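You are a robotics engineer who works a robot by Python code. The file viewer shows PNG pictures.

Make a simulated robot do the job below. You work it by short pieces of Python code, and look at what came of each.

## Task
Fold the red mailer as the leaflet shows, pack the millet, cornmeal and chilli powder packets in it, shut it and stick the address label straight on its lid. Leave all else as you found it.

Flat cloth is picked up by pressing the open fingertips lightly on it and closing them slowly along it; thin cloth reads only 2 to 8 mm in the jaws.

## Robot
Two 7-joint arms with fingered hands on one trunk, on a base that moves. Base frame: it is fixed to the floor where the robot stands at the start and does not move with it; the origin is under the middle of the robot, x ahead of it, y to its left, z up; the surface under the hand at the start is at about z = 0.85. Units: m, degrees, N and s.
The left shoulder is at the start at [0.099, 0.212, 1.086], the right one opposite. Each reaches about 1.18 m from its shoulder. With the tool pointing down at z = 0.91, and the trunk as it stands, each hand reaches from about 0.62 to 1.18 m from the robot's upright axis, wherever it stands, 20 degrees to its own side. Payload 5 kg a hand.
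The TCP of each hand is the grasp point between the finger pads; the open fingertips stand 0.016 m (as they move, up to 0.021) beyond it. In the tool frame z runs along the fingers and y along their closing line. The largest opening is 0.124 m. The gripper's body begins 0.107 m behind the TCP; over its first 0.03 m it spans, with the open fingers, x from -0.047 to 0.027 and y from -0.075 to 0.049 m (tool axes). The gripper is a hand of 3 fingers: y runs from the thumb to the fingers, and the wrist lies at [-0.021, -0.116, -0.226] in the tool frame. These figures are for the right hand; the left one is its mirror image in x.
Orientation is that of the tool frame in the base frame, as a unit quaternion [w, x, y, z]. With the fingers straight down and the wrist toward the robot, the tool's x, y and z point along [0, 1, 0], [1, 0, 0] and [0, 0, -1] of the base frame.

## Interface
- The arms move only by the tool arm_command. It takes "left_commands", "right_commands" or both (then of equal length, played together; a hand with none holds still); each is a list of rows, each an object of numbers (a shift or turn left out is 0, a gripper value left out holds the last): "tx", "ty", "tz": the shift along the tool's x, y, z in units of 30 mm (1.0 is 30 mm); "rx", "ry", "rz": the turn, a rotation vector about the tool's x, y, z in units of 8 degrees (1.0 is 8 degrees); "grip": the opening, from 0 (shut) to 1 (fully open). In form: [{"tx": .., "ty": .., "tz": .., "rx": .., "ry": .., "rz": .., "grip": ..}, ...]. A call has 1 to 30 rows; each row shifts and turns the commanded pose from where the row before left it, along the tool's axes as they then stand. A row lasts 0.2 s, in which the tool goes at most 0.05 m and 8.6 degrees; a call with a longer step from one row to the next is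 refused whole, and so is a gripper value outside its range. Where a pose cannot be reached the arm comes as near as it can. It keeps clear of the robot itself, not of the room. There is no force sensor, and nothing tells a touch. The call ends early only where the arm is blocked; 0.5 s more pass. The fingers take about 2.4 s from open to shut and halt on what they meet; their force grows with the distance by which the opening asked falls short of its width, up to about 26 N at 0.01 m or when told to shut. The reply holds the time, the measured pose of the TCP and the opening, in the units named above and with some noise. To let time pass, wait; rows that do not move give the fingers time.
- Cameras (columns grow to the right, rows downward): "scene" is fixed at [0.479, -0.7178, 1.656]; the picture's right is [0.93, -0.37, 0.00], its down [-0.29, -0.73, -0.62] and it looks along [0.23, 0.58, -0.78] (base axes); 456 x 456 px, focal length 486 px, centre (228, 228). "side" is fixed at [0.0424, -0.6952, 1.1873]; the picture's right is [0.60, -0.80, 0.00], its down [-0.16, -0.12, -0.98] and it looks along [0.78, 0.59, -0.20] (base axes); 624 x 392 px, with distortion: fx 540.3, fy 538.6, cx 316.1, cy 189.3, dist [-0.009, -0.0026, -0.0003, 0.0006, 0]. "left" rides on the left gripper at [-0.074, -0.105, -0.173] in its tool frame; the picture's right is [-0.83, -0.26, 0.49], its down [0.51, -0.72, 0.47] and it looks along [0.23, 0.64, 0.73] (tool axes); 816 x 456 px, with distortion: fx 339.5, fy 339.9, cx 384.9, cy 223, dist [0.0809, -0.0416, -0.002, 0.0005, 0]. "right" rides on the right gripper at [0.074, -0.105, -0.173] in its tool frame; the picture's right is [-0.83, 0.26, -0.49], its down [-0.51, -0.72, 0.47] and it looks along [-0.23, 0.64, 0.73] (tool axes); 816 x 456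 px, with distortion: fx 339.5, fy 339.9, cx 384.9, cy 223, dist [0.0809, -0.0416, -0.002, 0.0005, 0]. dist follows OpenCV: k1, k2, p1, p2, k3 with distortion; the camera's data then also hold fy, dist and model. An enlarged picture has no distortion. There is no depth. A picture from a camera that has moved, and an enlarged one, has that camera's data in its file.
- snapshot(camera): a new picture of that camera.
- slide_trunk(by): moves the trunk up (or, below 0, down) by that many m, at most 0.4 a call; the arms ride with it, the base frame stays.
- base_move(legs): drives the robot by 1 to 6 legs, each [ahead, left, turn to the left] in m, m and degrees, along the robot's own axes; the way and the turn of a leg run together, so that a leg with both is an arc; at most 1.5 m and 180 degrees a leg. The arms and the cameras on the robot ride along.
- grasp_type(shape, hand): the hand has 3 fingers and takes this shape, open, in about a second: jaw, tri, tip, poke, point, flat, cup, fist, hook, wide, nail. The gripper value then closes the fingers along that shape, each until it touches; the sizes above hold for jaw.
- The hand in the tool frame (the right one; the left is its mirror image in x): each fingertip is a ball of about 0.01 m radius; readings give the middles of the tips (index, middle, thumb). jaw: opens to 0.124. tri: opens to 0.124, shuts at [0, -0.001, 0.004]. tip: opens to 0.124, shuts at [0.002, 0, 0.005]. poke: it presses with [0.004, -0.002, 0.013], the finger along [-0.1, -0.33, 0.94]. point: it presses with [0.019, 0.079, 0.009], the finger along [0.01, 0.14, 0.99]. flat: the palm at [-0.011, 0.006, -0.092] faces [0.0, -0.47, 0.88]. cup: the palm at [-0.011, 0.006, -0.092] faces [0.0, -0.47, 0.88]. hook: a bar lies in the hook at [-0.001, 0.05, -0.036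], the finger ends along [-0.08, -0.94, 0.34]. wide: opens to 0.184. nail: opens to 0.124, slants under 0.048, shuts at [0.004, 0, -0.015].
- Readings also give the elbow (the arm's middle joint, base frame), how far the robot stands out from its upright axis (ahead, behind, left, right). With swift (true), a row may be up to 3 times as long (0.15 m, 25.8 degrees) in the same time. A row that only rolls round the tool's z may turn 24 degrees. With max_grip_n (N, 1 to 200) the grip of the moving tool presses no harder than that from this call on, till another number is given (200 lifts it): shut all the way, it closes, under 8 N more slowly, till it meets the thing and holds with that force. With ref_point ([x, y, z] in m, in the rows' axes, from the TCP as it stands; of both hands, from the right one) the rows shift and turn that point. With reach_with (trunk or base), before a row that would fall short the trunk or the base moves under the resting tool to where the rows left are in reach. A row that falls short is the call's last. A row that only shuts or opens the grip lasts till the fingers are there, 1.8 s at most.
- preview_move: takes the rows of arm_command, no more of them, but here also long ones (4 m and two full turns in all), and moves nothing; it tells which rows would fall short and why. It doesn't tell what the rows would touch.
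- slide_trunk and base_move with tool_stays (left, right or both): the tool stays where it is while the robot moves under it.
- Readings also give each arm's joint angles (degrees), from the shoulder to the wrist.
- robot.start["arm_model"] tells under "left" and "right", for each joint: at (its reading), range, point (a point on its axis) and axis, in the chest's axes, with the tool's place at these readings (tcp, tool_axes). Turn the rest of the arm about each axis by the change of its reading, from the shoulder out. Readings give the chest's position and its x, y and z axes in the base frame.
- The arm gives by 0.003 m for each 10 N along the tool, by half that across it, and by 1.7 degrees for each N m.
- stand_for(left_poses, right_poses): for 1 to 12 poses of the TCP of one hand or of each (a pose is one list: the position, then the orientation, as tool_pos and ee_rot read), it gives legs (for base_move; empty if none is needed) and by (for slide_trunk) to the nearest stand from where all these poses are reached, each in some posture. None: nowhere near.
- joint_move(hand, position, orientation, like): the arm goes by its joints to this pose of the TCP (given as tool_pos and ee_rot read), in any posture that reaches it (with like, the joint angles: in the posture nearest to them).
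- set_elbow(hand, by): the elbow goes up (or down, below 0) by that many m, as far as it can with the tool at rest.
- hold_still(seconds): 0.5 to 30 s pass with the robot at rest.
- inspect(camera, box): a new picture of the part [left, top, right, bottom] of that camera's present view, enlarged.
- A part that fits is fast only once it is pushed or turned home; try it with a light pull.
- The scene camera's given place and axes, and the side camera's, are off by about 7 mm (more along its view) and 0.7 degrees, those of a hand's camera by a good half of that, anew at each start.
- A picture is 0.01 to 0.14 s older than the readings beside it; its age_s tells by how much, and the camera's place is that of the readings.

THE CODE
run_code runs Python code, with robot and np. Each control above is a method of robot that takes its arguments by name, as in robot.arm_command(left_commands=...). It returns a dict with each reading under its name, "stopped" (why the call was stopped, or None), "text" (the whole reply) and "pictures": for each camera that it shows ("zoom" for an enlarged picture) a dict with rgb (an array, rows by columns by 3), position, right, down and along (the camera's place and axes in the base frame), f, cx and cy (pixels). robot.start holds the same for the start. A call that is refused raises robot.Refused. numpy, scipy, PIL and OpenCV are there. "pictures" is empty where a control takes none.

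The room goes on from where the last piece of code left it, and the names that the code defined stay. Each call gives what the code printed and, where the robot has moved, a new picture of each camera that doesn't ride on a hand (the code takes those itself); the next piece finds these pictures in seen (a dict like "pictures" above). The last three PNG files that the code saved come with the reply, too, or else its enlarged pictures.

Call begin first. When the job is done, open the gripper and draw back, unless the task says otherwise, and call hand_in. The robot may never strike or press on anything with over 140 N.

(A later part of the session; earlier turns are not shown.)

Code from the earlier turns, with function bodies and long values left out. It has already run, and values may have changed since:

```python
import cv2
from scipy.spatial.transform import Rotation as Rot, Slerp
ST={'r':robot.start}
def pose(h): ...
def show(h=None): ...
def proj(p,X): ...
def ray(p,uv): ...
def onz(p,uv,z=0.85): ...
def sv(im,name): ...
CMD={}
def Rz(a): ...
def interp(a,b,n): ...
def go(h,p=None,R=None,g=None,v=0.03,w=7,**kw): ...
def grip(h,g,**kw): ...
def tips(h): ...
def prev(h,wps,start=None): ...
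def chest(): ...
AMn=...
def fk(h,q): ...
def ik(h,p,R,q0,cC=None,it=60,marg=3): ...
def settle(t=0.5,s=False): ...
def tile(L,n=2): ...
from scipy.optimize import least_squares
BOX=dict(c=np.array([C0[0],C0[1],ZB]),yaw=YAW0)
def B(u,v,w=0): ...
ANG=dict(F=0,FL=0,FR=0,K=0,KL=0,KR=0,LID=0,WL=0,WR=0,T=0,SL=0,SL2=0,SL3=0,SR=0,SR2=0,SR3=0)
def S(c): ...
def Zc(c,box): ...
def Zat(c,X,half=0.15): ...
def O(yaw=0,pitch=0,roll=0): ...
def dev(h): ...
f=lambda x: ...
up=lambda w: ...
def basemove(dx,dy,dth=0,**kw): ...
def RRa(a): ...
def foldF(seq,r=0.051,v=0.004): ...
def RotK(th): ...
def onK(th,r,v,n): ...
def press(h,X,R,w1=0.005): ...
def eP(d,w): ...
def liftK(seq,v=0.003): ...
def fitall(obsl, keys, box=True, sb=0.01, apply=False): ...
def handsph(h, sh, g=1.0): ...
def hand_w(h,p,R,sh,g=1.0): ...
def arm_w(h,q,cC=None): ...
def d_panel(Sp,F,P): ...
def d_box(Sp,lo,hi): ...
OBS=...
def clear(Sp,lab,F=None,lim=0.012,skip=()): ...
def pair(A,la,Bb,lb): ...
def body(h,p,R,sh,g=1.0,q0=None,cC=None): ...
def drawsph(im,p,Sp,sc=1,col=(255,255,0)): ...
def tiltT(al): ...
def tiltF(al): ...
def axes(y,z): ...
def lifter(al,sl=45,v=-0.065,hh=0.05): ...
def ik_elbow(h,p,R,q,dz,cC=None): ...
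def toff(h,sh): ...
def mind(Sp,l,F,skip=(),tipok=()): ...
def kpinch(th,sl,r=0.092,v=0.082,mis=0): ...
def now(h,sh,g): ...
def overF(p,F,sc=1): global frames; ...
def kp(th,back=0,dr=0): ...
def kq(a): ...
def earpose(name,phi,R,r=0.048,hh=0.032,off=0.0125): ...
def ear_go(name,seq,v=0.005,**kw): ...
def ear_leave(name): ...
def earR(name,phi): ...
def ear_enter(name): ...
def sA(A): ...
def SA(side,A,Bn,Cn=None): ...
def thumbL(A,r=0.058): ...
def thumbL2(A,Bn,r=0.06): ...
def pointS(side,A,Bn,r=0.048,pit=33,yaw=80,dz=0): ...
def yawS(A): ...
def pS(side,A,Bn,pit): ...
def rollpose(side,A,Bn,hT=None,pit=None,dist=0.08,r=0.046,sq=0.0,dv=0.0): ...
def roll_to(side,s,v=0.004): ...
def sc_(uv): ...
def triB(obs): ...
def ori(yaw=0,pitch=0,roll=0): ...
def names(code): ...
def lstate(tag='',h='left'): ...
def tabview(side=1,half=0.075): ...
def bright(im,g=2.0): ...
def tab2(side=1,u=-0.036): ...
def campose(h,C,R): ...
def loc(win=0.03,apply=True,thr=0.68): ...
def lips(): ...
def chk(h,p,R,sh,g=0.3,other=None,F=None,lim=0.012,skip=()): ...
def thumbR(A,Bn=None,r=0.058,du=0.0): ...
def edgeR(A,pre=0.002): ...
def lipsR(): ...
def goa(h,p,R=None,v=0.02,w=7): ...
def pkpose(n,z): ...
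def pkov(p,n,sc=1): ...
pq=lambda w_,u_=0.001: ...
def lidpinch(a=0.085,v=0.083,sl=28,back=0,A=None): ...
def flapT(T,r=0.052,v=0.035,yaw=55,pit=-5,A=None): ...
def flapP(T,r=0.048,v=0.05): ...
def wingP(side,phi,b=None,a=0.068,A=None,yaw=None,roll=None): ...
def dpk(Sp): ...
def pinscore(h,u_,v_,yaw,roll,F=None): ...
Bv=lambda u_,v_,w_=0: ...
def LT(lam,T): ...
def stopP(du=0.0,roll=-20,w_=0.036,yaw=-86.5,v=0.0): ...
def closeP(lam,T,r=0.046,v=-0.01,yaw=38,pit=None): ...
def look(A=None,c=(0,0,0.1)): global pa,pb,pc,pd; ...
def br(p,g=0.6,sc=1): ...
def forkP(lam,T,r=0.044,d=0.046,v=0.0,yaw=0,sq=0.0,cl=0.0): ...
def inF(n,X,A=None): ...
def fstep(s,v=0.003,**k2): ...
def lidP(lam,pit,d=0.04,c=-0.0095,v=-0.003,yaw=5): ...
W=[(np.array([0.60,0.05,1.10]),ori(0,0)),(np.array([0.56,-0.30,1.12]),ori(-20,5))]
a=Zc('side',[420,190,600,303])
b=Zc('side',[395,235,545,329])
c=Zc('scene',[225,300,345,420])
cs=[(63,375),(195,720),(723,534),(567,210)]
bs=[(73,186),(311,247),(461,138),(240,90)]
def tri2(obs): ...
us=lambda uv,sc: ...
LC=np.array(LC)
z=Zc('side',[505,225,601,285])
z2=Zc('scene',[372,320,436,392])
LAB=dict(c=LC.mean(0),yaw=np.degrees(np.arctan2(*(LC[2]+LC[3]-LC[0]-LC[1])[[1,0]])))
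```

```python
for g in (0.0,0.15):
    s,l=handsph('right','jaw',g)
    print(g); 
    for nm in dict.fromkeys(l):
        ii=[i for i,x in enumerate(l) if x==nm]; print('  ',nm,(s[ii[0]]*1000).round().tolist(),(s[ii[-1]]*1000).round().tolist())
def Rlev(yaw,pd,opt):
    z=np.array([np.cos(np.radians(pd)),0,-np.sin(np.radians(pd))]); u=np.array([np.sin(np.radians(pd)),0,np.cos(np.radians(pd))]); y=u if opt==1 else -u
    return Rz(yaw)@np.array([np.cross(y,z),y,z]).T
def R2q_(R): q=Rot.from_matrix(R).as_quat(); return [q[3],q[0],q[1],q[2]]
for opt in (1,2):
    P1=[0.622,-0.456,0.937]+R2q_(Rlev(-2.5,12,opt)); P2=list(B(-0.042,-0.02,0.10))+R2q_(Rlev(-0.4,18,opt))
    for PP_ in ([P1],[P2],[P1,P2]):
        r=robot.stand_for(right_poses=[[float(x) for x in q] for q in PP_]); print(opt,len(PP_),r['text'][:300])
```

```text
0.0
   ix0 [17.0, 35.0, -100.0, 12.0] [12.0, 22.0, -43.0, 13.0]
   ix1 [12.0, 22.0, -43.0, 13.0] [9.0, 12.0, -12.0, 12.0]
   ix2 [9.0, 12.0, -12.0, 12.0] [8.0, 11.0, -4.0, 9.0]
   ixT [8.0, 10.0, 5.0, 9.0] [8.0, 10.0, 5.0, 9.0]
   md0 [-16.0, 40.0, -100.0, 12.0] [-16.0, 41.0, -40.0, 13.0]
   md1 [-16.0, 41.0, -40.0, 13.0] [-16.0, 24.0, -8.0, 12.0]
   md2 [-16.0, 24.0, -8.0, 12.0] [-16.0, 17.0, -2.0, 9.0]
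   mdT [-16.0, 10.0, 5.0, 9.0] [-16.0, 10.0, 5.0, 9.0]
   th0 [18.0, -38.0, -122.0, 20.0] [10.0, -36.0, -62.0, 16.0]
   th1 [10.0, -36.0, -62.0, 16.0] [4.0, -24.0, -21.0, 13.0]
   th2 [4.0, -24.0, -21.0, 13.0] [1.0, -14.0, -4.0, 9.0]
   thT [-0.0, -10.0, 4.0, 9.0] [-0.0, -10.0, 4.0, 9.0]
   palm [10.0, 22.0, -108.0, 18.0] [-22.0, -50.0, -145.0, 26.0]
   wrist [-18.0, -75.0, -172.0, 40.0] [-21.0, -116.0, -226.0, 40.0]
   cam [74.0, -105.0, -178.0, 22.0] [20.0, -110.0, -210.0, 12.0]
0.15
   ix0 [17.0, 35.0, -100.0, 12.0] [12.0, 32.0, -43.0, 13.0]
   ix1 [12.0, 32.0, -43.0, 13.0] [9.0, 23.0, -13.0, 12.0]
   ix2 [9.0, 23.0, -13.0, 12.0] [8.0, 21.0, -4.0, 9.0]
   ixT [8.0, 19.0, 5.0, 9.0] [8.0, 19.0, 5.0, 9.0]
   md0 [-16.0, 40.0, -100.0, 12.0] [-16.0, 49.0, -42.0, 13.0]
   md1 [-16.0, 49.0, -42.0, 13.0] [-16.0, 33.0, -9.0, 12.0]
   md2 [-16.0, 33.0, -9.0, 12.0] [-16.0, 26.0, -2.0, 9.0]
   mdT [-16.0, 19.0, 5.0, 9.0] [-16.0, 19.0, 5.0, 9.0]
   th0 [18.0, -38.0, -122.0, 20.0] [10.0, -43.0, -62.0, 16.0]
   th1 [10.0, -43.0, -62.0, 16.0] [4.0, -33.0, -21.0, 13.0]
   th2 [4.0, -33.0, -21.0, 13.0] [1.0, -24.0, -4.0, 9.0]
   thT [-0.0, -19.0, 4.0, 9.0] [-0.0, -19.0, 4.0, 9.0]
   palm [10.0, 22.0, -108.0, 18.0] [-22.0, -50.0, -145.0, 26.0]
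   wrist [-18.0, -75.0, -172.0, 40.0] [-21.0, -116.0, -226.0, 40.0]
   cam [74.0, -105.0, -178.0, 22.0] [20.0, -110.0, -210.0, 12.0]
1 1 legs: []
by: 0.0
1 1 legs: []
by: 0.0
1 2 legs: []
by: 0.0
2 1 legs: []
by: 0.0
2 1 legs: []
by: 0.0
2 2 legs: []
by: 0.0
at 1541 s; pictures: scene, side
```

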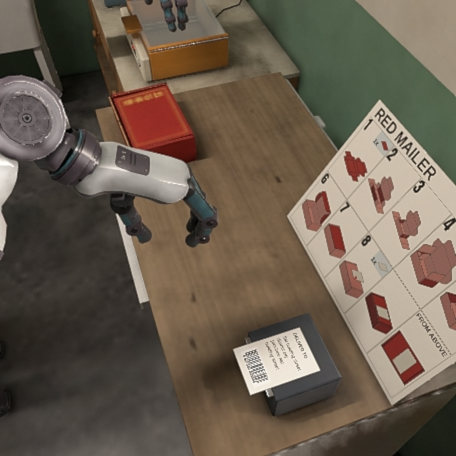

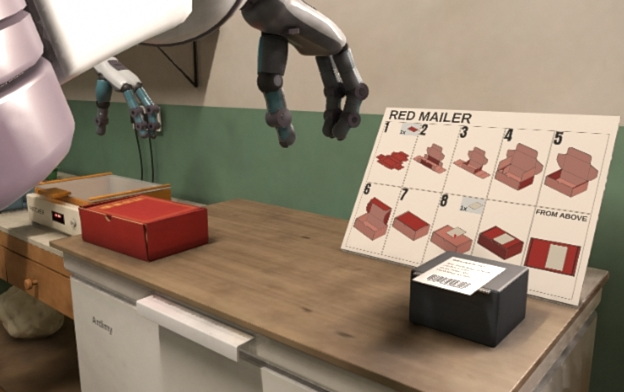

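```python
OBS['disp']=((0.638,-0.517,0.86),(0.77,-0.398,0.9365))
print(chest())
Rp=Rlev(LAB['yaw'],10,1); pp=LAB['c']+Rz(LAB['yaw'])@np.array([-0.057+0.006,0.002,0])
Rq=Rlev(BOX['yaw'],19,1); pq=B(-0.047,-0.018,0.104)
W=[(np.array([0.55,-0.40,1.05]),ori(-5,45)),(pp+np.array([-0.05,0,0.03]),Rp),(pp,Rp),(pp+up(0.08),Rp),(np.array([0.6,-0.15,1.03]),Rq),(pq+up(0.05),Rq),(pq,Rq)]
q=ST['r']['right_joint angles']; cur=CMD['right']
for w_ in W:
    for s in interp(cur,w_,8): q,ok=ik('right',s[0],s[1],q)
    Sp,lab,q,ok=body('right',*w_,'jaw',0.15,q0=q); cur=w_
    print(ok,q.round().tolist(),clear(Sp,lab,lim=0.03), 'elbow',Sp[lab.index('elbow')][:3].round(2))
print(prev('right',W))
```

```text
(array([-0.0331,  0.1861,  1.1974]), array([[ 0.8586, -0.0049,  0.5126],
       [ 0.0041,  1.    ,  0.0027],
       [-0.5126, -0.0002,  0.8586]]))
True [122.0, 107.0, -99.0, 124.0, 1.0, -22.0, 87.0] {} elbow [-0.12 -0.49  1.18]
False [167.0, 122.0, -144.0, 111.0, -106.0, -23.0, 169.0] {} elbow [-0.15 -0.44  1.  ]
False [167.0, 117.0, -144.0, 107.0, -114.0, -21.0, 169.0] {'table': ('th0', 27), 'disp': ('thT', 8)} elbow [-0.13 -0.46  1.02]
False [167.0, 112.0, -144.0, 107.0, -97.0, -26.0, 168.0] {} elbow [-0.1  -0.48  1.05]
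False [167.0, 99.0, -144.0, 138.0, -22.0, -38.0, 99.0] {} elbow [-0.03 -0.5   1.13]
True [124.0, 29.0, -124.0, 129.0, -30.0, -110.0, 113.0] {} elbow [ 0.42 -0.23  1.19]
True [120.0, 28.0, -127.0, 125.0, -33.0, -111.0, 115.0] {'F': ('th1', -3), 'LID': ('th2', -1), 'T': ('th2', 0)} elbow [ 0.42 -0.22  1.16]
every row is in reach
right fingertips at the last pose, as now bent (base frame): [[0.629, 0.181, 1.0], [0.628, 0.157, 0.999], [0.606, 0.172, 0.936]]
at 1543 s; pictures: scene, side
```

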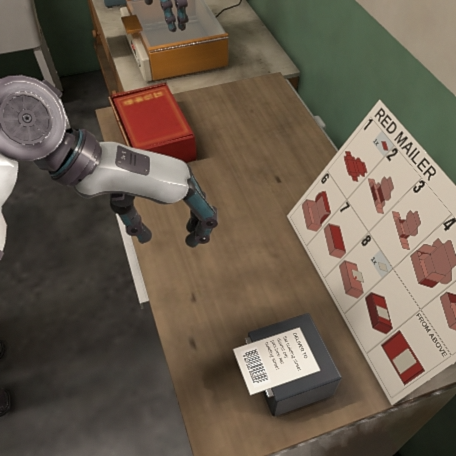

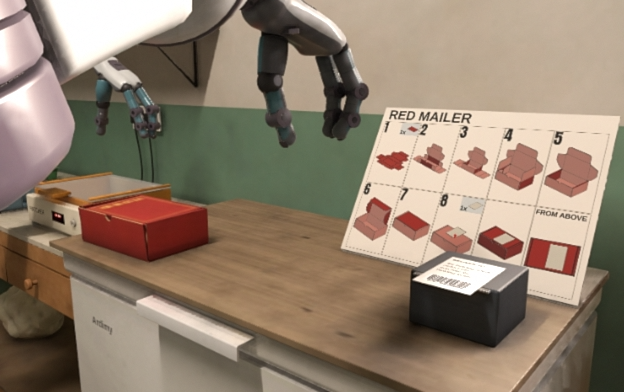

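```python
rg=AMn['right']['rg']; rng=np.random.default_rng(0); c0,C0=chest()
def margin(q): return float(np.min(np.minimum(q-rg[:,0],rg[:,1]-q)))
def manip(q):
    p1,R1,pts,axs=fk('right',q); J=np.vstack([np.cross(axs,p1-pts).T,0.3*axs.T]); return np.linalg.svd(J)[1][-1]
def sols(p,R,cC,n=25):
    out=[]
    for k in range(n):
        q0=np.array([100,50,-70,100,0,-60,90])+rng.normal(0,1,7)*[25,25,35,15,50,30,40]
        q,ok=ik('right',p,R,np.clip(q0,rg[:,0]+5,rg[:,1]-5),cC)
        if ok: out.append((round(margin(q)),round(manip(q),3),q.round().tolist(),(cC[0]+cC[1]@fk('right',q)[2][3]).round(2).tolist()))
    return sorted(out,reverse=True)[:2]
for d in [(0,0,0),(0,-0.2,0),(-0.1,-0.2,0),(0,-0.35,0),(-0.1,-0.35,0),(-0.1,0,0),(-0.1,0.1,0)]:
    cC=(c0+np.array(d),C0); print(d)
    for s in sols(pp,Rp,cC): print('   pick',s)
    for s in sols(pq,Rq,cC): print('   place',s)
```

```text
(0, 0, 0)
   pick (49, np.float64(0.144), [21.0, 38.0, 23.0, 95.0, 8.0, 21.0, 35.0], [-0.04, -0.33, 0.82])
   pick (47, np.float64(0.137), [89.0, 86.0, -99.0, 96.0, 97.0, 68.0, -12.0], [0.04, -0.5, 1.15])
   place (19, np.float64(0.176), [97.0, 37.0, -101.0, 125.0, -48.0, -96.0, 97.0], [0.35, -0.28, 1.02])
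   place (19, np.float64(0.176), [97.0, 37.0, -101.0, 125.0, -48.0, -96.0, 97.0], [0.35, -0.28, 1.02])
(0, -0.2, 0)
   pick (30, np.float64(0.158), [22.0, 21.0, 17.0, 114.0, 0.0, 8.0, 25.0], [-0.05, -0.41, 0.74])
   pick (30, np.float64(0.153), [100.0, 79.0, -111.0, 114.0, -72.0, -76.0, 142.0], [0.1, -0.69, 1.13])
   place (33, np.float64(0.166), [72.0, 10.0, -75.0, 109.0, -62.0, -82.0, 75.0], [0.31, -0.28, 0.83])
   place (32, np.float64(0.169), [73.0, 11.0, -76.0, 109.0, -61.0, -83.0, 76.0], [0.31, -0.28, 0.84])
(-0.1, -0.2, 0)
   pick (37, np.float64(0.09), [37.0, 14.0, 17.0, 102.0, -47.0, 12.0, 65.0], [-0.03, -0.36, 0.73])
   pick (35, np.float64(0.079), [37.0, 52.0, -19.0, 102.0, -91.0, -36.0, 137.0], [-0.04, -0.6, 0.89])
   place (34, np.float64(0.169), [84.0, 11.0, -80.0, 98.0, -53.0, -81.0, 86.0], [0.27, -0.28, 0.91])
   place (34, np.float64(0.168), [83.0, 11.0, -79.0, 98.0, -53.0, -80.0, 86.0], [0.27, -0.28, 0.9])
(0, -0.35, 0)
   pick (23, np.float64(0.167), [108.0, 64.0, -122.0, 121.0, -64.0, -90.0, 127.0], [0.21, -0.79, 1.11])
   pick (23, np.float64(0.167), [107.0, 64.0, -121.0, 121.0, -64.0, -90.0, 127.0], [0.21, -0.79, 1.11])
   place (17, np.float64(0.191), [92.0, -6.0, -94.0, 91.0, -47.0, -98.0, 88.0], [0.4, -0.29, 0.95])
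   place (17, np.float64(0.189), [91.0, -6.0, -93.0, 91.0, -48.0, -98.0, 87.0], [0.39, -0.29, 0.95])
(-0.1, -0.35, 0)
   pick (35, np.float64(0.162), [103.0, 59.0, -109.0, 109.0, -61.0, -80.0, 130.0], [0.15, -0.77, 1.09])
   pick (35, np.float64(0.154), [94.0, 60.0, -98.0, 109.0, -64.0, -76.0, 128.0], [0.13, -0.77, 1.06])
   place (17, np.float64(0.172), [94.0, -6.0, -91.0, 79.0, -45.0, -88.0, 94.0], [0.31, -0.28, 0.97])
   place (17, np.float64(0.169), [92.0, -6.0, -89.0, 79.0, -47.0, -87.0, 92.0], [0.3, -0.28, 0.96])
(-0.1, 0, 0)
   pick (56, np.float64(0.135), [38.0, 33.0, 19.0, 83.0, -16.0, 22.0, 51.0], [-0.03, -0.3, 0.8])
   pick (47, np.float64(0.106), [43.0, 24.0, 30.0, 83.0, -48.0, 28.0, 73.0], [0.01, -0.23, 0.77])
   place (31, np.float64(0.169), [95.0, 35.0, -92.0, 113.0, -46.0, -83.0, 100.0], [0.25, -0.27, 1.0])
   place (31, np.float64(0.166), [92.0, 35.0, -89.0, 113.0, -47.0, -82.0, 98.0], [0.25, -0.27, 0.99])
(-0.1, 0.1, 0)
   pick (67, np.float64(0.117), [41.0, 44.0, 14.0, 69.0, -1.0, 31.0, 46.0], [-0.02, -0.26, 0.86])
   pick (67, np.float64(0.11), [40.0, 48.0, 9.0, 69.0, 11.0, 31.0, 38.0], [-0.03, -0.28, 0.88])
   place (27, np.float64(0.171), [110.0, 45.0, -111.0, 117.0, -42.0, -86.0, 114.0], [0.24, -0.24, 1.11])
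   place (27, np.float64(0.17), [109.0, 45.0, -109.0, 117.0, -43.0, -85.0, 113.0], [0.24, -0.24, 1.1])
at 1543 s; pictures: none, as the robot has not moved
```

```python
Wl=[(np.array([0.66,0.36,1.18]),ori(-95,25))]
print(prev('left',Wl), chk('left',*Wl[0],'jaw',1.0,lim=0.05))
go('left',*Wl[0],v=0.03)
pl=S('left'); im=br(pl,0.8).copy()
for X in [(0.0424,-0.6952,1.1873),(0.479,-0.7178,1.656),(-0.1,-0.4,0),(0.2,-0.4,0),(-0.4,-0.4,0)]:
    uv=proj(pl,np.array(X))[0]; print(uv); cv2.circle(im,tuple(int(x) for x in uv),8,(0,255,255),1)
sv(im,'a.png'); print({k:v for k,v in ST['r'].items() if 'stand' in k or 'out' in k})
```

```text
every row is in reach
left fingertips at the last pose, as now bent (base frame): [[0.645, 0.296, 1.206], [0.67, 0.292, 1.206], [0.666, 0.426, 1.147]] [True, [100.0, 38.0, -33.0, 81.0, 117.0, -94.0, -48.0], {}]
[509.3601 -12.661 ]
[298.9984 -78.6607]
[719.8798 274.325 ]
[640.4359 317.0666]
[800.462  227.8534]
{"left joints allow a turn about the tool's z of": [100.0, -250.0], 'stands out': [0.857, 0.279, 0.577, 0.766]}
at 1547 s; pictures: scene, side, a.png
```

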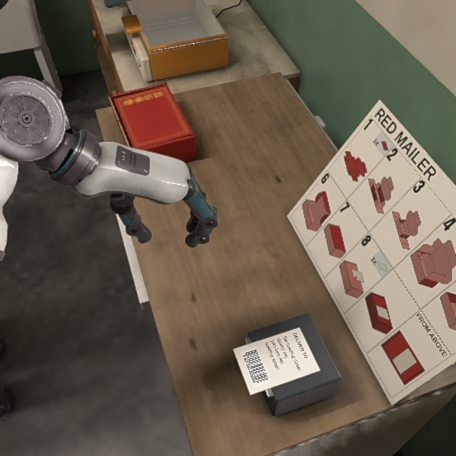

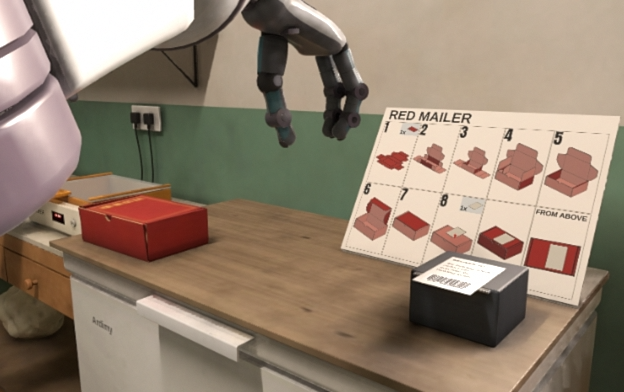

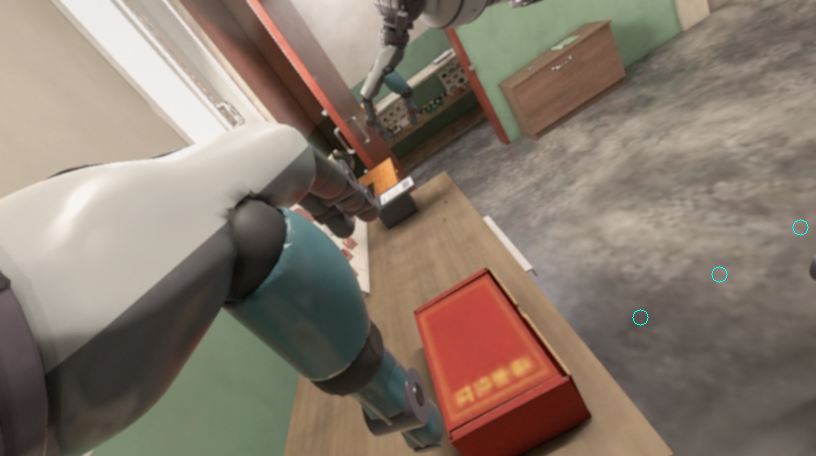

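```python
basemove(-0.04,-0.19); show()
W=[(np.array([0.54,-0.45,1.06]),ori(-3,40)),(pp+np.array([-0.06,0,0.05]),Rp),(pp+np.array([-0.035,0,0.0]),Rp),(pp,Rp),(pp+up(0.08),Rp),(np.array([0.6,-0.15,1.03]),Rq),(pq+up(0.05),Rq),(pq,Rq)]
q=ST['r']['right_joint angles']; cur=CMD['right']
for w_ in W:
    for s in interp(cur,w_,8): q,ok=ik('right',s[0],s[1],q)
    Sp,lab,q,ok=body('right',*w_,'jaw',0.15,q0=q); cur=w_
    print(ok,q.round().tolist(),clear(Sp,lab,lim=0.04), 'elbow',Sp[lab.index('elbow')][:3].round(2))
print(prev('right',W))
```

```text
[-0.1373, -0.0002, 0.2]
left p [0.6214 0.1703 1.1782] y [-0.09 -0.9   0.43] z [-0.04 -0.43 -0.9 ] open 0.1164 jaw J [100.8, 37.0, -32.1, 80.2, 117.4, -94.1, -48.2] elb [0.3242, 0.4841, 1.0674]
right p [ 0.5233 -0.4904  1.121 ] y [ 0.94 -0.34  0.09] z [ 0.08 -0.03 -1.  ] open 0.0454 jaw J [118.2, 83.7, -66.0, 118.5, 66.0, -83.4, 52.4] elb [0.0335, -0.6845, 1.1906]
t 1552.0 base [-0.1373, -0.0002, 0.2] trunk [-0.375, 0.189]
True [107.0, 97.0, -80.0, 133.0, 14.0, -40.0, 81.0] {} elbow [-0.07 -0.69  1.19]
True [99.0, 85.0, -104.0, 120.0, -71.0, -71.0, 141.0] {} elbow [ 0.01 -0.69  1.15]
True [97.0, 80.0, -106.0, 113.0, -73.0, -74.0, 143.0] {'table': ('th1', 28), 'disp': ('ixT', 39)} elbow [ 0.05 -0.68  1.12]
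True [98.0, 77.0, -105.0, 109.0, -71.0, -72.0, 144.0] {'table': ('th0', 27), 'disp': ('thT', 8)} elbow [ 0.08 -0.67  1.12]
True [103.0, 82.0, -102.0, 115.0, -67.0, -65.0, 140.0] {} elbow [ 0.05 -0.68  1.14]
True [104.0, 56.0, -99.0, 131.0, -43.0, -83.0, 103.0] {} elbow [ 0.23 -0.59  1.09]
True [102.0, 13.0, -96.0, 110.0, -39.0, -99.0, 90.0] {} elbow [ 0.39 -0.29  1.02]
True [99.0, 13.0, -99.0, 107.0, -42.0, -99.0, 94.0] {'F': ('th1', -3), 'LID': ('th2', -1), 'T': ('th2', 0)} elbow [ 0.38 -0.29  1.  ]
every row is in reach
right fingertips at the last pose, as now bent (base frame): [[0.627, 0.184, 1.002], [0.627, 0.16, 1.001], [0.604, 0.175, 0.938]]
at 1552 s; pictures: scene, side
```

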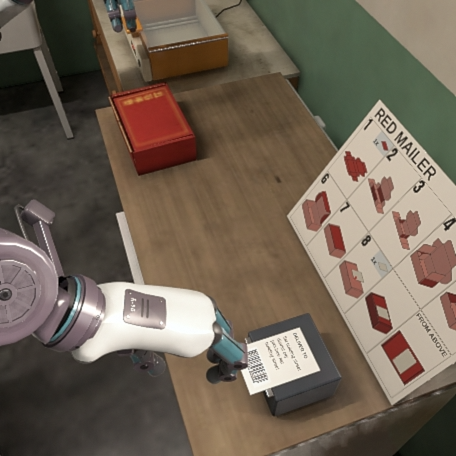

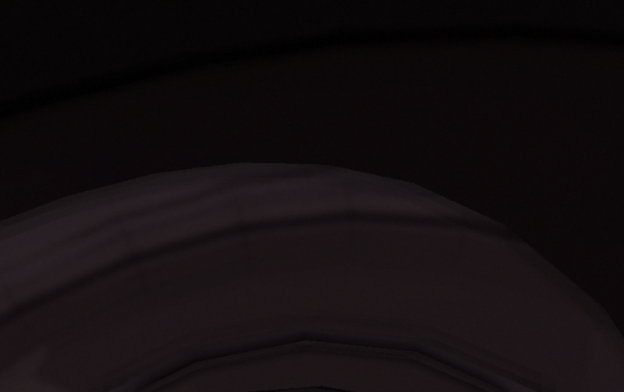

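```python
Rp=Rlev(LAB['yaw'],5,1)
grip('right',0.22)
go('right',*W[0],v=0.02,w=5); go('right',pp+np.array([-0.06,0,0.05]),Rp,v=0.02,w=5)
show('right'); print(chk('right',pp,Rp,'jaw',0.22,lim=0.04))
goa('right',pp+np.array([-0.035,0,0.0]),Rp,v=0.01); show('right'); print(tips('right').round(4))
def mark(p,Xs,sc=1,g=1,r=3):
    im=br(p,g,sc).copy()
    for X in np.atleast_2d(Xs):
        uv=(proj(p,np.array(X))[0]+0.5)*sc-0.5; cv2.circle(im,tuple(int(round(x*16)) for x in uv),r*16,(0,255,255),1,cv2.LINE_AA,4)
    return im
pa=Zat('scene',pp,0.12); pc=S('right'); pz=Zat('right',pp,0.09)
M=np.vstack([LC,tips('right')])
sv(mark(pa,M,2),'a.png'); sv(mark(pc,M,1,0.7),'b.png'); sv(mark(pz,M,1,0.7),'c.png')
```

```text
right p [ 0.5603 -0.4525  0.9885] y [ 0.08 -0.    1.  ] z [ 1.   -0.04 -0.08] open 0.0249 jaw J [98.7, 83.1, -105.7, 117.8, -75.4, -76.4, 142.4] elb [0.0284, -0.6857, 1.1338]
t 1561.1 base [-0.1373, -0.0002, 0.2] trunk [-0.375, 0.189]
[True, [97.0, 75.0, -106.0, 107.0, -75.0, -78.0, 146.0], {'table': ('th0', 17), 'disp': ('thT', 7)}]
  dev right [0.7 2.5 1.7] mm 0.4 deg
right p [ 0.5859 -0.4546  0.9369] y [ 0.08 -0.    1.  ] z [ 1.   -0.04 -0.08] open 0.0249 jaw J [94.9, 77.5, -105.6, 110.4, -76.5, -79.5, 145.0] elb [0.0666, -0.6734, 1.1095]
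t 1564.3 base [-0.1373, -0.0002, 0.2] trunk [-0.375, 0.189]
[[ 0.5927 -0.4459  0.9606]
 [ 0.5923 -0.4704  0.9593]
 [ 0.5883 -0.4553  0.913 ]]
at 1565 s; pictures: scene, side, a.png, b.png, c.png
```

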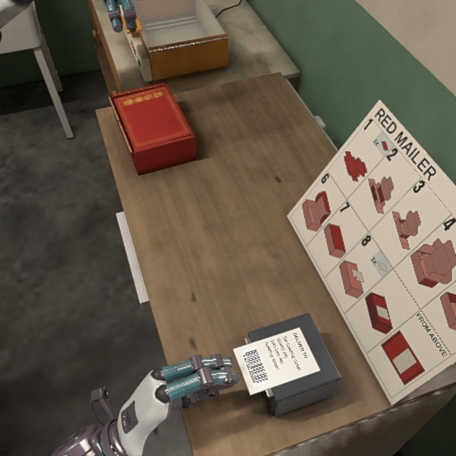

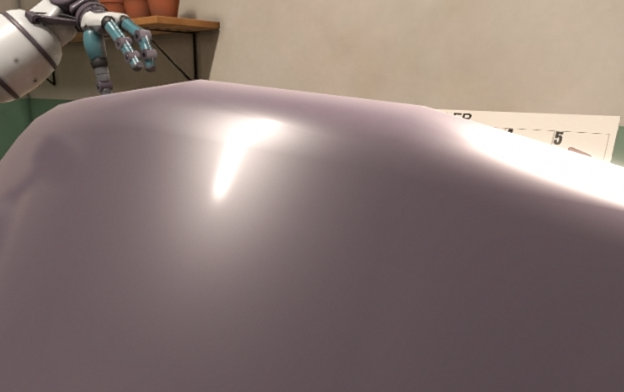

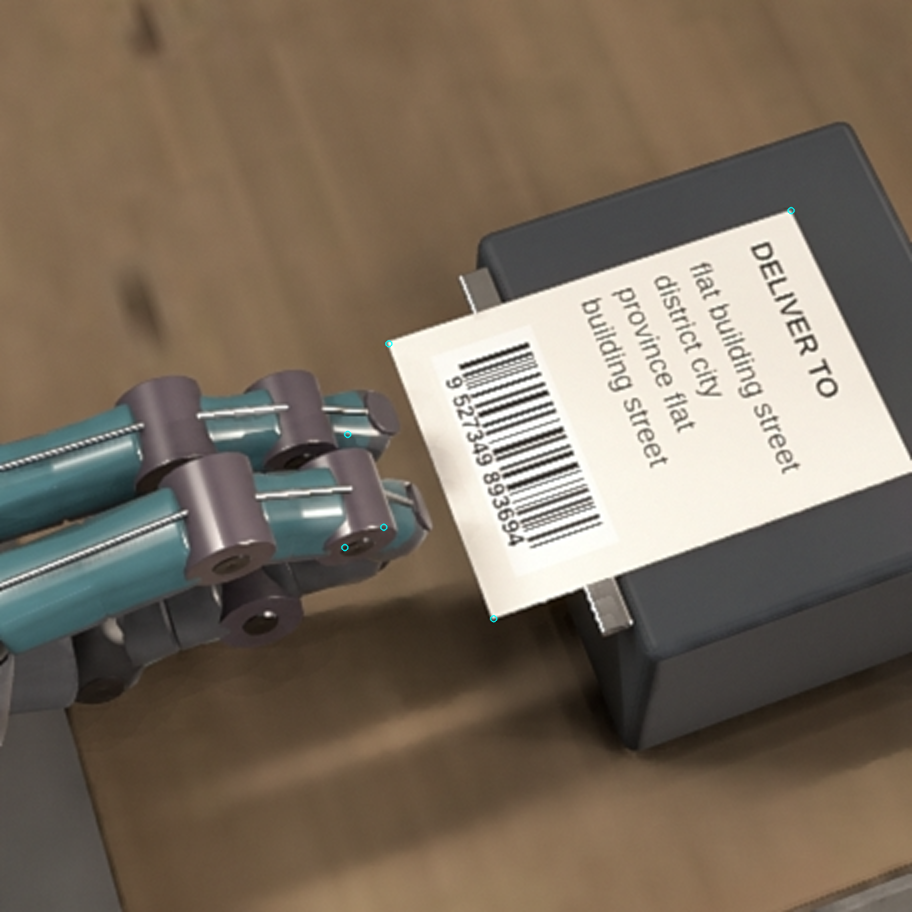

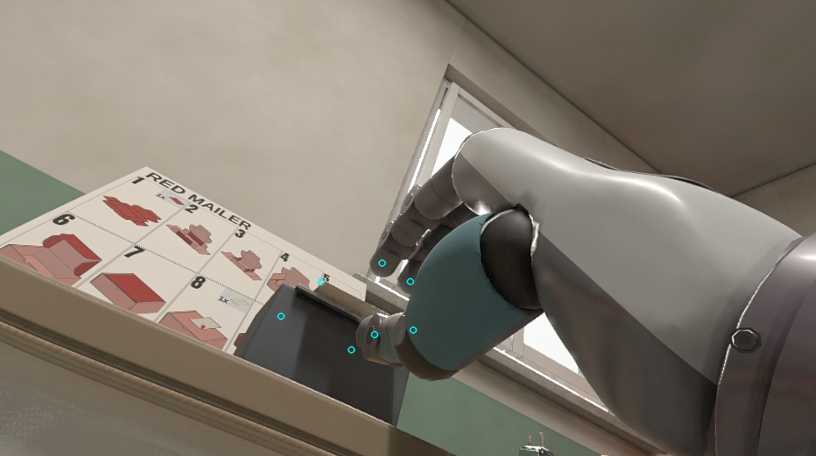

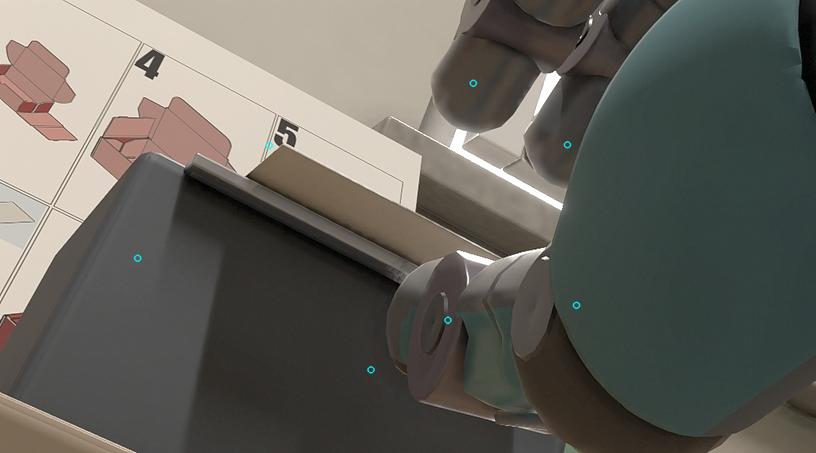

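```python
pp2=np.array([0.6135,-0.4545,0.9362])
goa('right',pp2,Rp,v=0.004); grip('right',0.09); settle(); print(pose('right')[0],tips('right').round(4),ST['r']['right_opening'])
pa=Zat('scene',pp,0.08); pz=Zat('right',pp,0.06)
M=np.vstack([LC+[-0.004,-0.001,-0.001],tips('right')])
sv(mark(pa,M,2),'a.png'); sv(mark(pz,M,1,0.7),'c.png')
```

```text
[ 0.6128 -0.4544  0.9374] [[ 0.6192 -0.4464  0.9524]
 [ 0.6185 -0.4699  0.9514]
 [ 0.6148 -0.454   0.9214]] 0.0117
at 1572 s; pictures: scene, side, a.png, c.png
```

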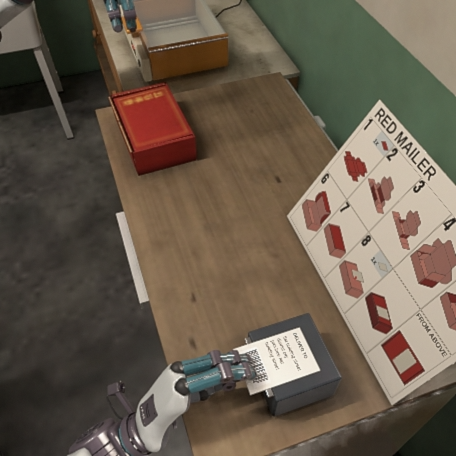

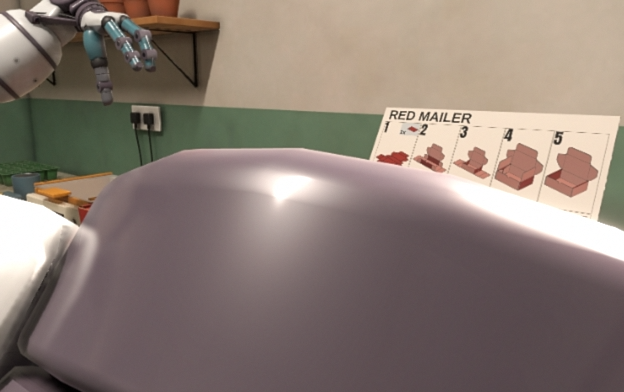

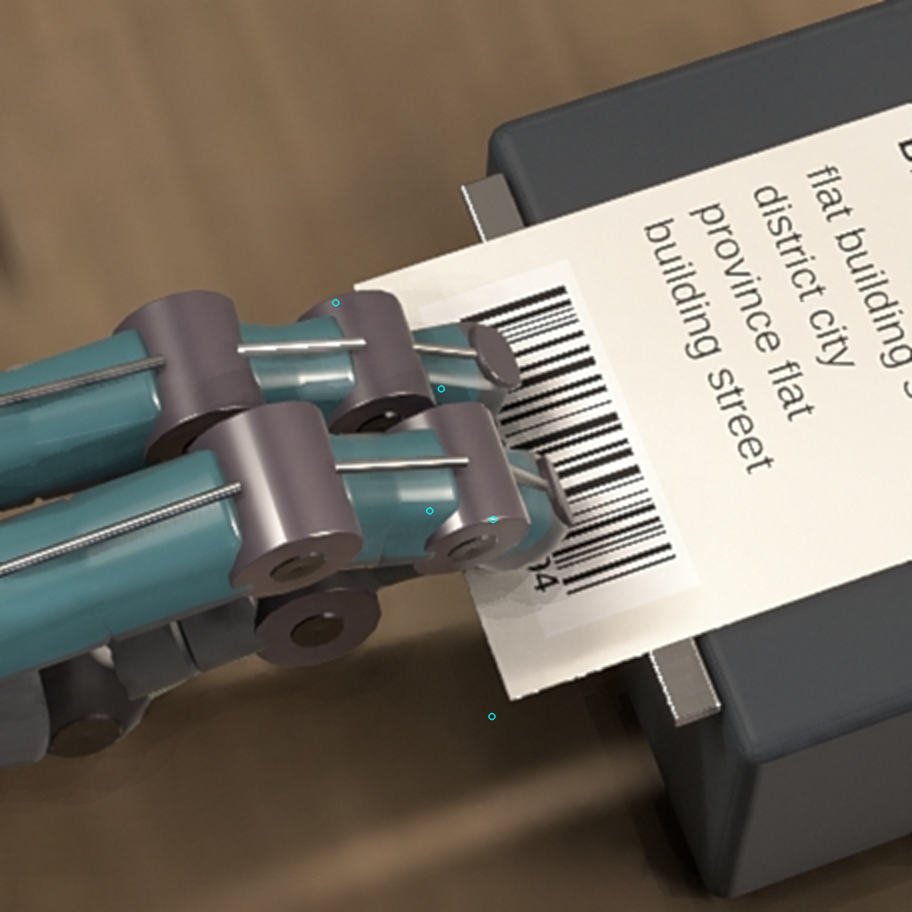

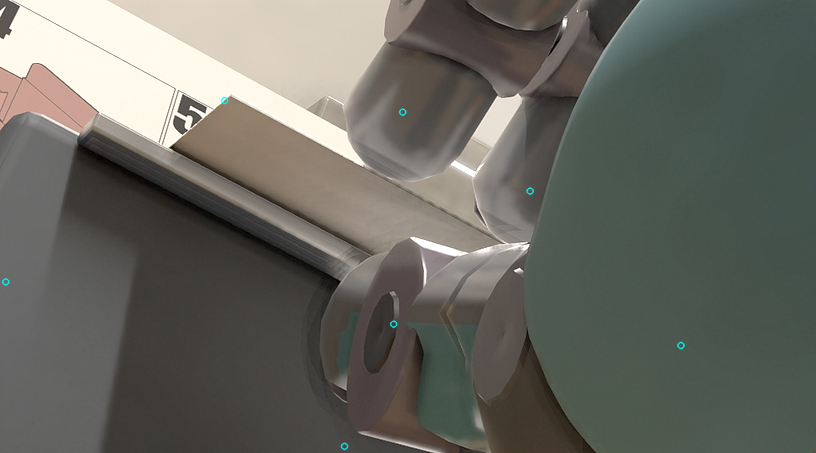

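```python
go('right',pp2+np.array([0.0018,0,0]),v=0.002)
grip('right',0.04,max_grip_n=10); grip('right',0.0); settle(1); print(pose('right')[0],tips('right').round(4),ST['r']['right_opening'],dev('right'))
p1=Zat('scene',LAB['c'],0.11)
go('right',CMD['right'][0]+np.array([-0.002,0,0.008]),v=0.002); settle(); print(pose('right')[0],ST['r']['right_opening'],dev('right'))
p2=Zat('scene',LAB['c'],0.11); pz=Zat('right',pp,0.08)
sv(tile([p1,p2]),'a.png'); sv(br(pz,0.7),'c.png')
```

```text
[ 0.6172 -0.4545  0.9365] [[ 0.6233 -0.4472  0.9439]
 [ 0.6206 -0.4709  0.9449]
 [ 0.6197 -0.4546  0.929 ]] 0.0006 [1.9 0.  0.3]
[ 0.6136 -0.4546  0.9459] 0.0006 [ 0.3 -0.1  1.7]
at 1580 s; pictures: scene, side, a.png, c.png
```

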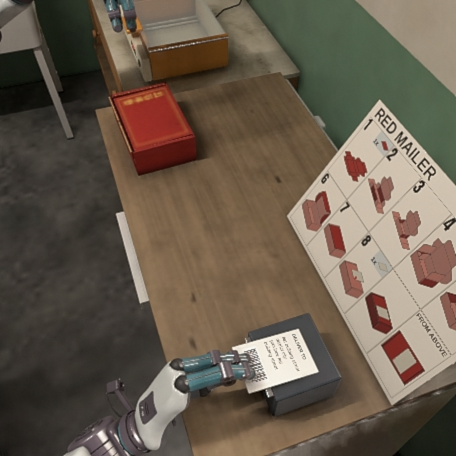

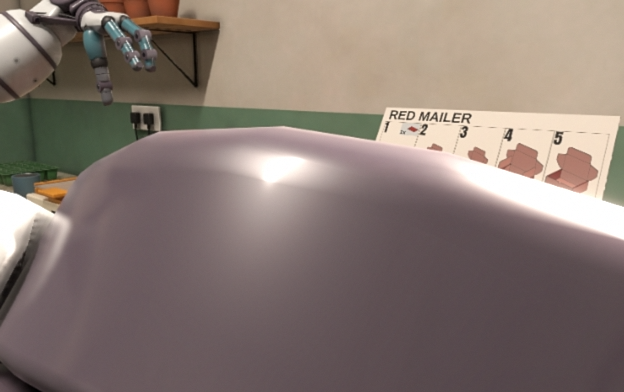

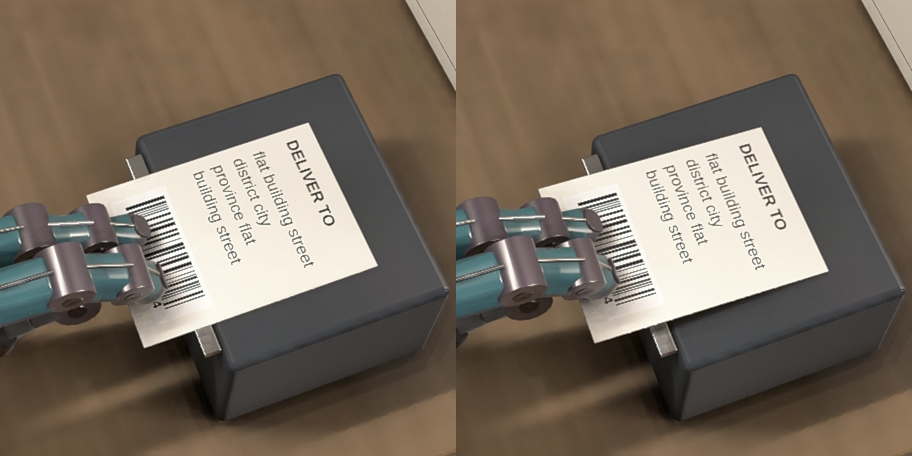

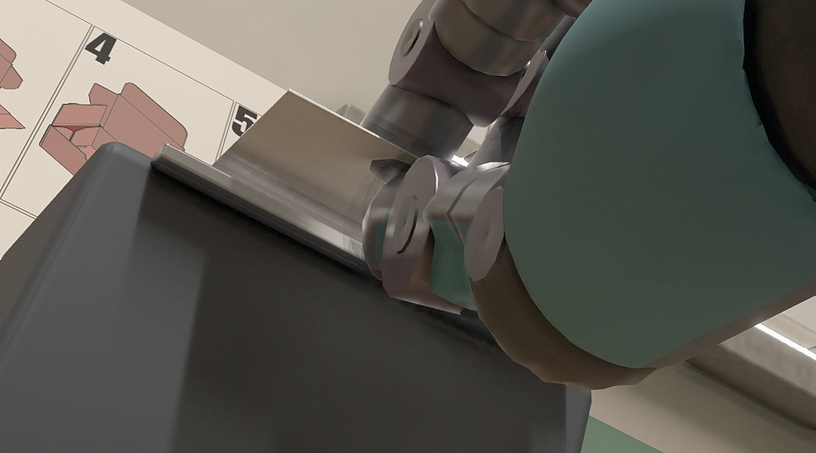

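```python
go('right',CMD['right'][0]+np.array([-0.004,0,0.015]),v=0.003); 
p1=Zat('scene',LAB['c']+up(0.02),0.11)
go('right',CMD['right'][0]+np.array([-0.01,0,0.035]),v=0.005); settle(); print(pose('right')[0],ST['r']['right_opening'],dev('right'))
p2=Zat('scene',LAB['c']+up(0.05),0.11); pz=Zat('right',pose('right')[0]+[0.04,0,0],0.14)
sv(tile([p1,p2]),'a.png'); sv(br(pz,0.7),'c.png')
```

```text
[ 0.6011 -0.4543  0.9942] 0.0005 [ 1.8  0.2 -0. ]
at 1587 s; pictures: scene, side, a.png, c.png
```

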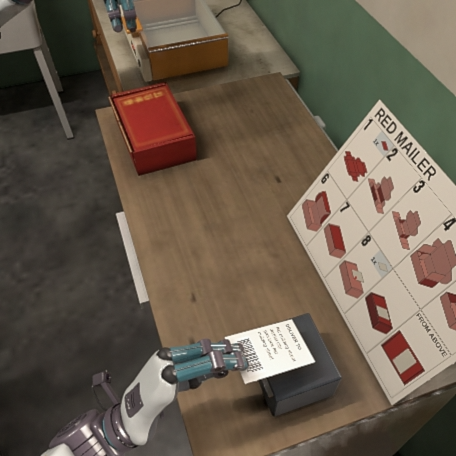

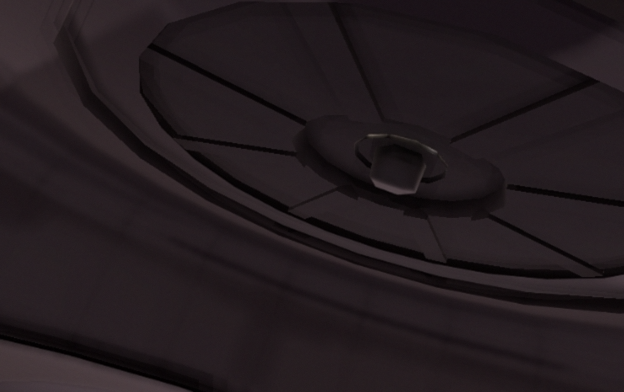

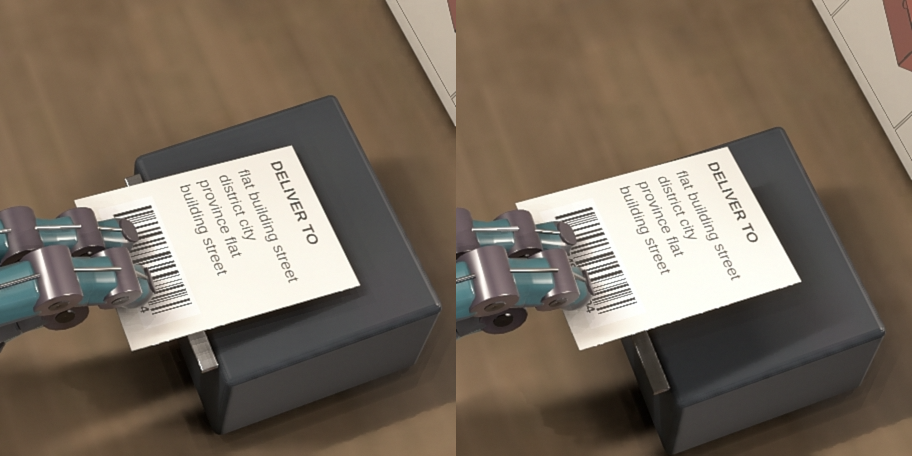

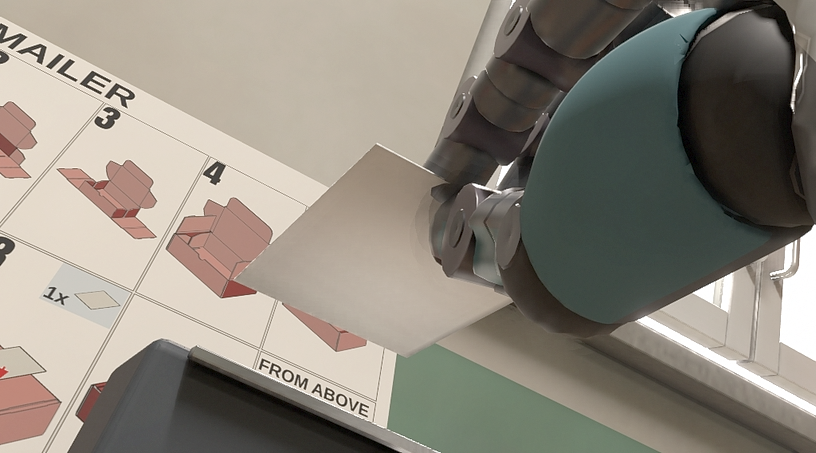

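```python
LL,LW=0.1145,0.076
LP=np.array([(-LL/2,LW/2,0),(-LL/2,-LW/2,0),(LL/2,-LW/2,0),(LL/2,LW/2,0)])  # FL FR BR BL
def fitlab(obs,c0,yaw0=0,pit0=0,flat=None):
    def f(x):
        R=Rot.from_euler('ZYX',x[3:],degrees=True).as_matrix(); X=x[:3]+LP@R.T; out=[]
        for p,sc,d in obs:
            for i,uv in d.items(): out.append((proj(p,X[i])[0]-us(uv,sc))*np.linalg.norm(X[i]-p['position'])/p['f']*1000)
        if flat is not None: out.append(np.array([(x[2]-flat)*1000,x[4]*2,x[5]*2]))
        return np.concatenate(out)
    s=least_squares(f,np.r_[c0,yaw0,pit0,0],x_scale=[.001]*3+[1]*3); x=s.x
    print('c',x[:3].round(4),'ypr',x[3:].round(1),'res',s.fun.round(1)); return x[:3],Rot.from_euler('ZYX',x[3:],degrees=True).as_matrix()
pr,Rr=pose('right')
for obs in ([(p2,1,{0:(60,202),1:(124,350),2:(345,282),3:(272,147)}),(pz,1,{0:(378,143),3:(234,280),2:(404,358)})],[(pz,1,{0:(378,143),3:(234,280),2:(404,358)})]):
    c,Rl=fitlab(obs,pr+[0.05,0,0]); print('in tool',(Rr.T@(c-pr)).round(4),(Rr.T@Rl).round(3).tolist())
pzL=pz
go('right',np.array([0.58,-0.40,1.02]),Rlev(-2,8,1),v=0.012,w=2)
go('right',np.array([0.60,-0.15,1.03]),Rlev(-1,12,1),v=0.018,w=2); show('right')
```

```text
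c [ 0.6563 -0.4593  0.986 ] ypr [-0.6 11.7 -1.5] res [ 0.3  0.9  0.2  0.7  0.3  1.   0.2  0.9 -1.1 -1.3 -1.2 -0.7 -0.3 -0.8]
in tool [-0.0026 -0.0035  0.0559] [[0.031, 0.999, 0.034], [-0.121, -0.03, 0.992], [0.992, -0.035, 0.12]]
c [ 0.6591 -0.4613  0.9865] ypr [-0.4 11.8 -1.3] res [ 0. -0.  0. -0.  0. -0.]
in tool [-0.0045 -0.0029  0.0587] [[0.035, 0.999, 0.031], [-0.123, -0.026, 0.992], [0.992, -0.039, 0.122]]
  dev right [2.6 0.3 1.6] mm 0.3 deg
right p [ 0.6015 -0.1503  1.0312] y [ 0.2  -0.01  0.98] z [ 0.98 -0.02 -0.21] open 0.0002 jaw J [100.7, 54.2, -98.3, 128.1, -52.3, -85.2, 105.4] elb [0.2368, -0.5797, 1.0656]
t 1593.6 base [-0.1373, -0.0002, 0.2] trunk [-0.375, 0.189]
at 1594 s; pictures: scene, side
```

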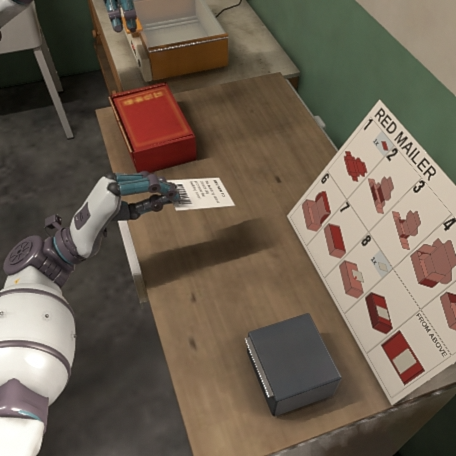

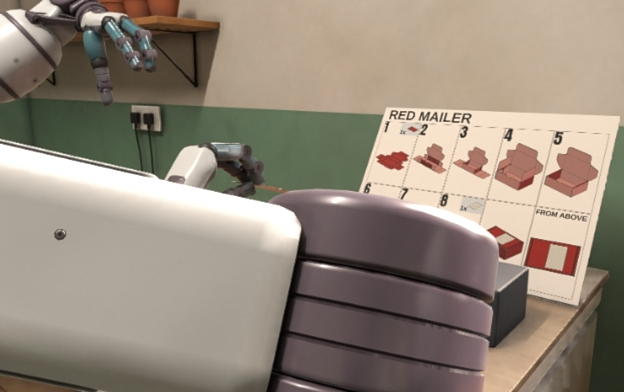

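```python
pr,Rr=pose('right')
p2=Zat('scene',pr+[0.05,0,-0.01],0.10); pz=Zat('right',pr+Rr@np.array([0,-0.003,0.04]),0.14)
sv(br(p2,1,2),'a.png'); sv(br(pz,0.7),'c.png'); print(ST['r']['right_fingertips'])
```

```text
[[0.0077, 0.0081, 0.0037], [-0.0146, 0.0089, 0.0037], [0.0, -0.0082, 0.0035]]
at 1596 s; pictures: a.png, c.png
```

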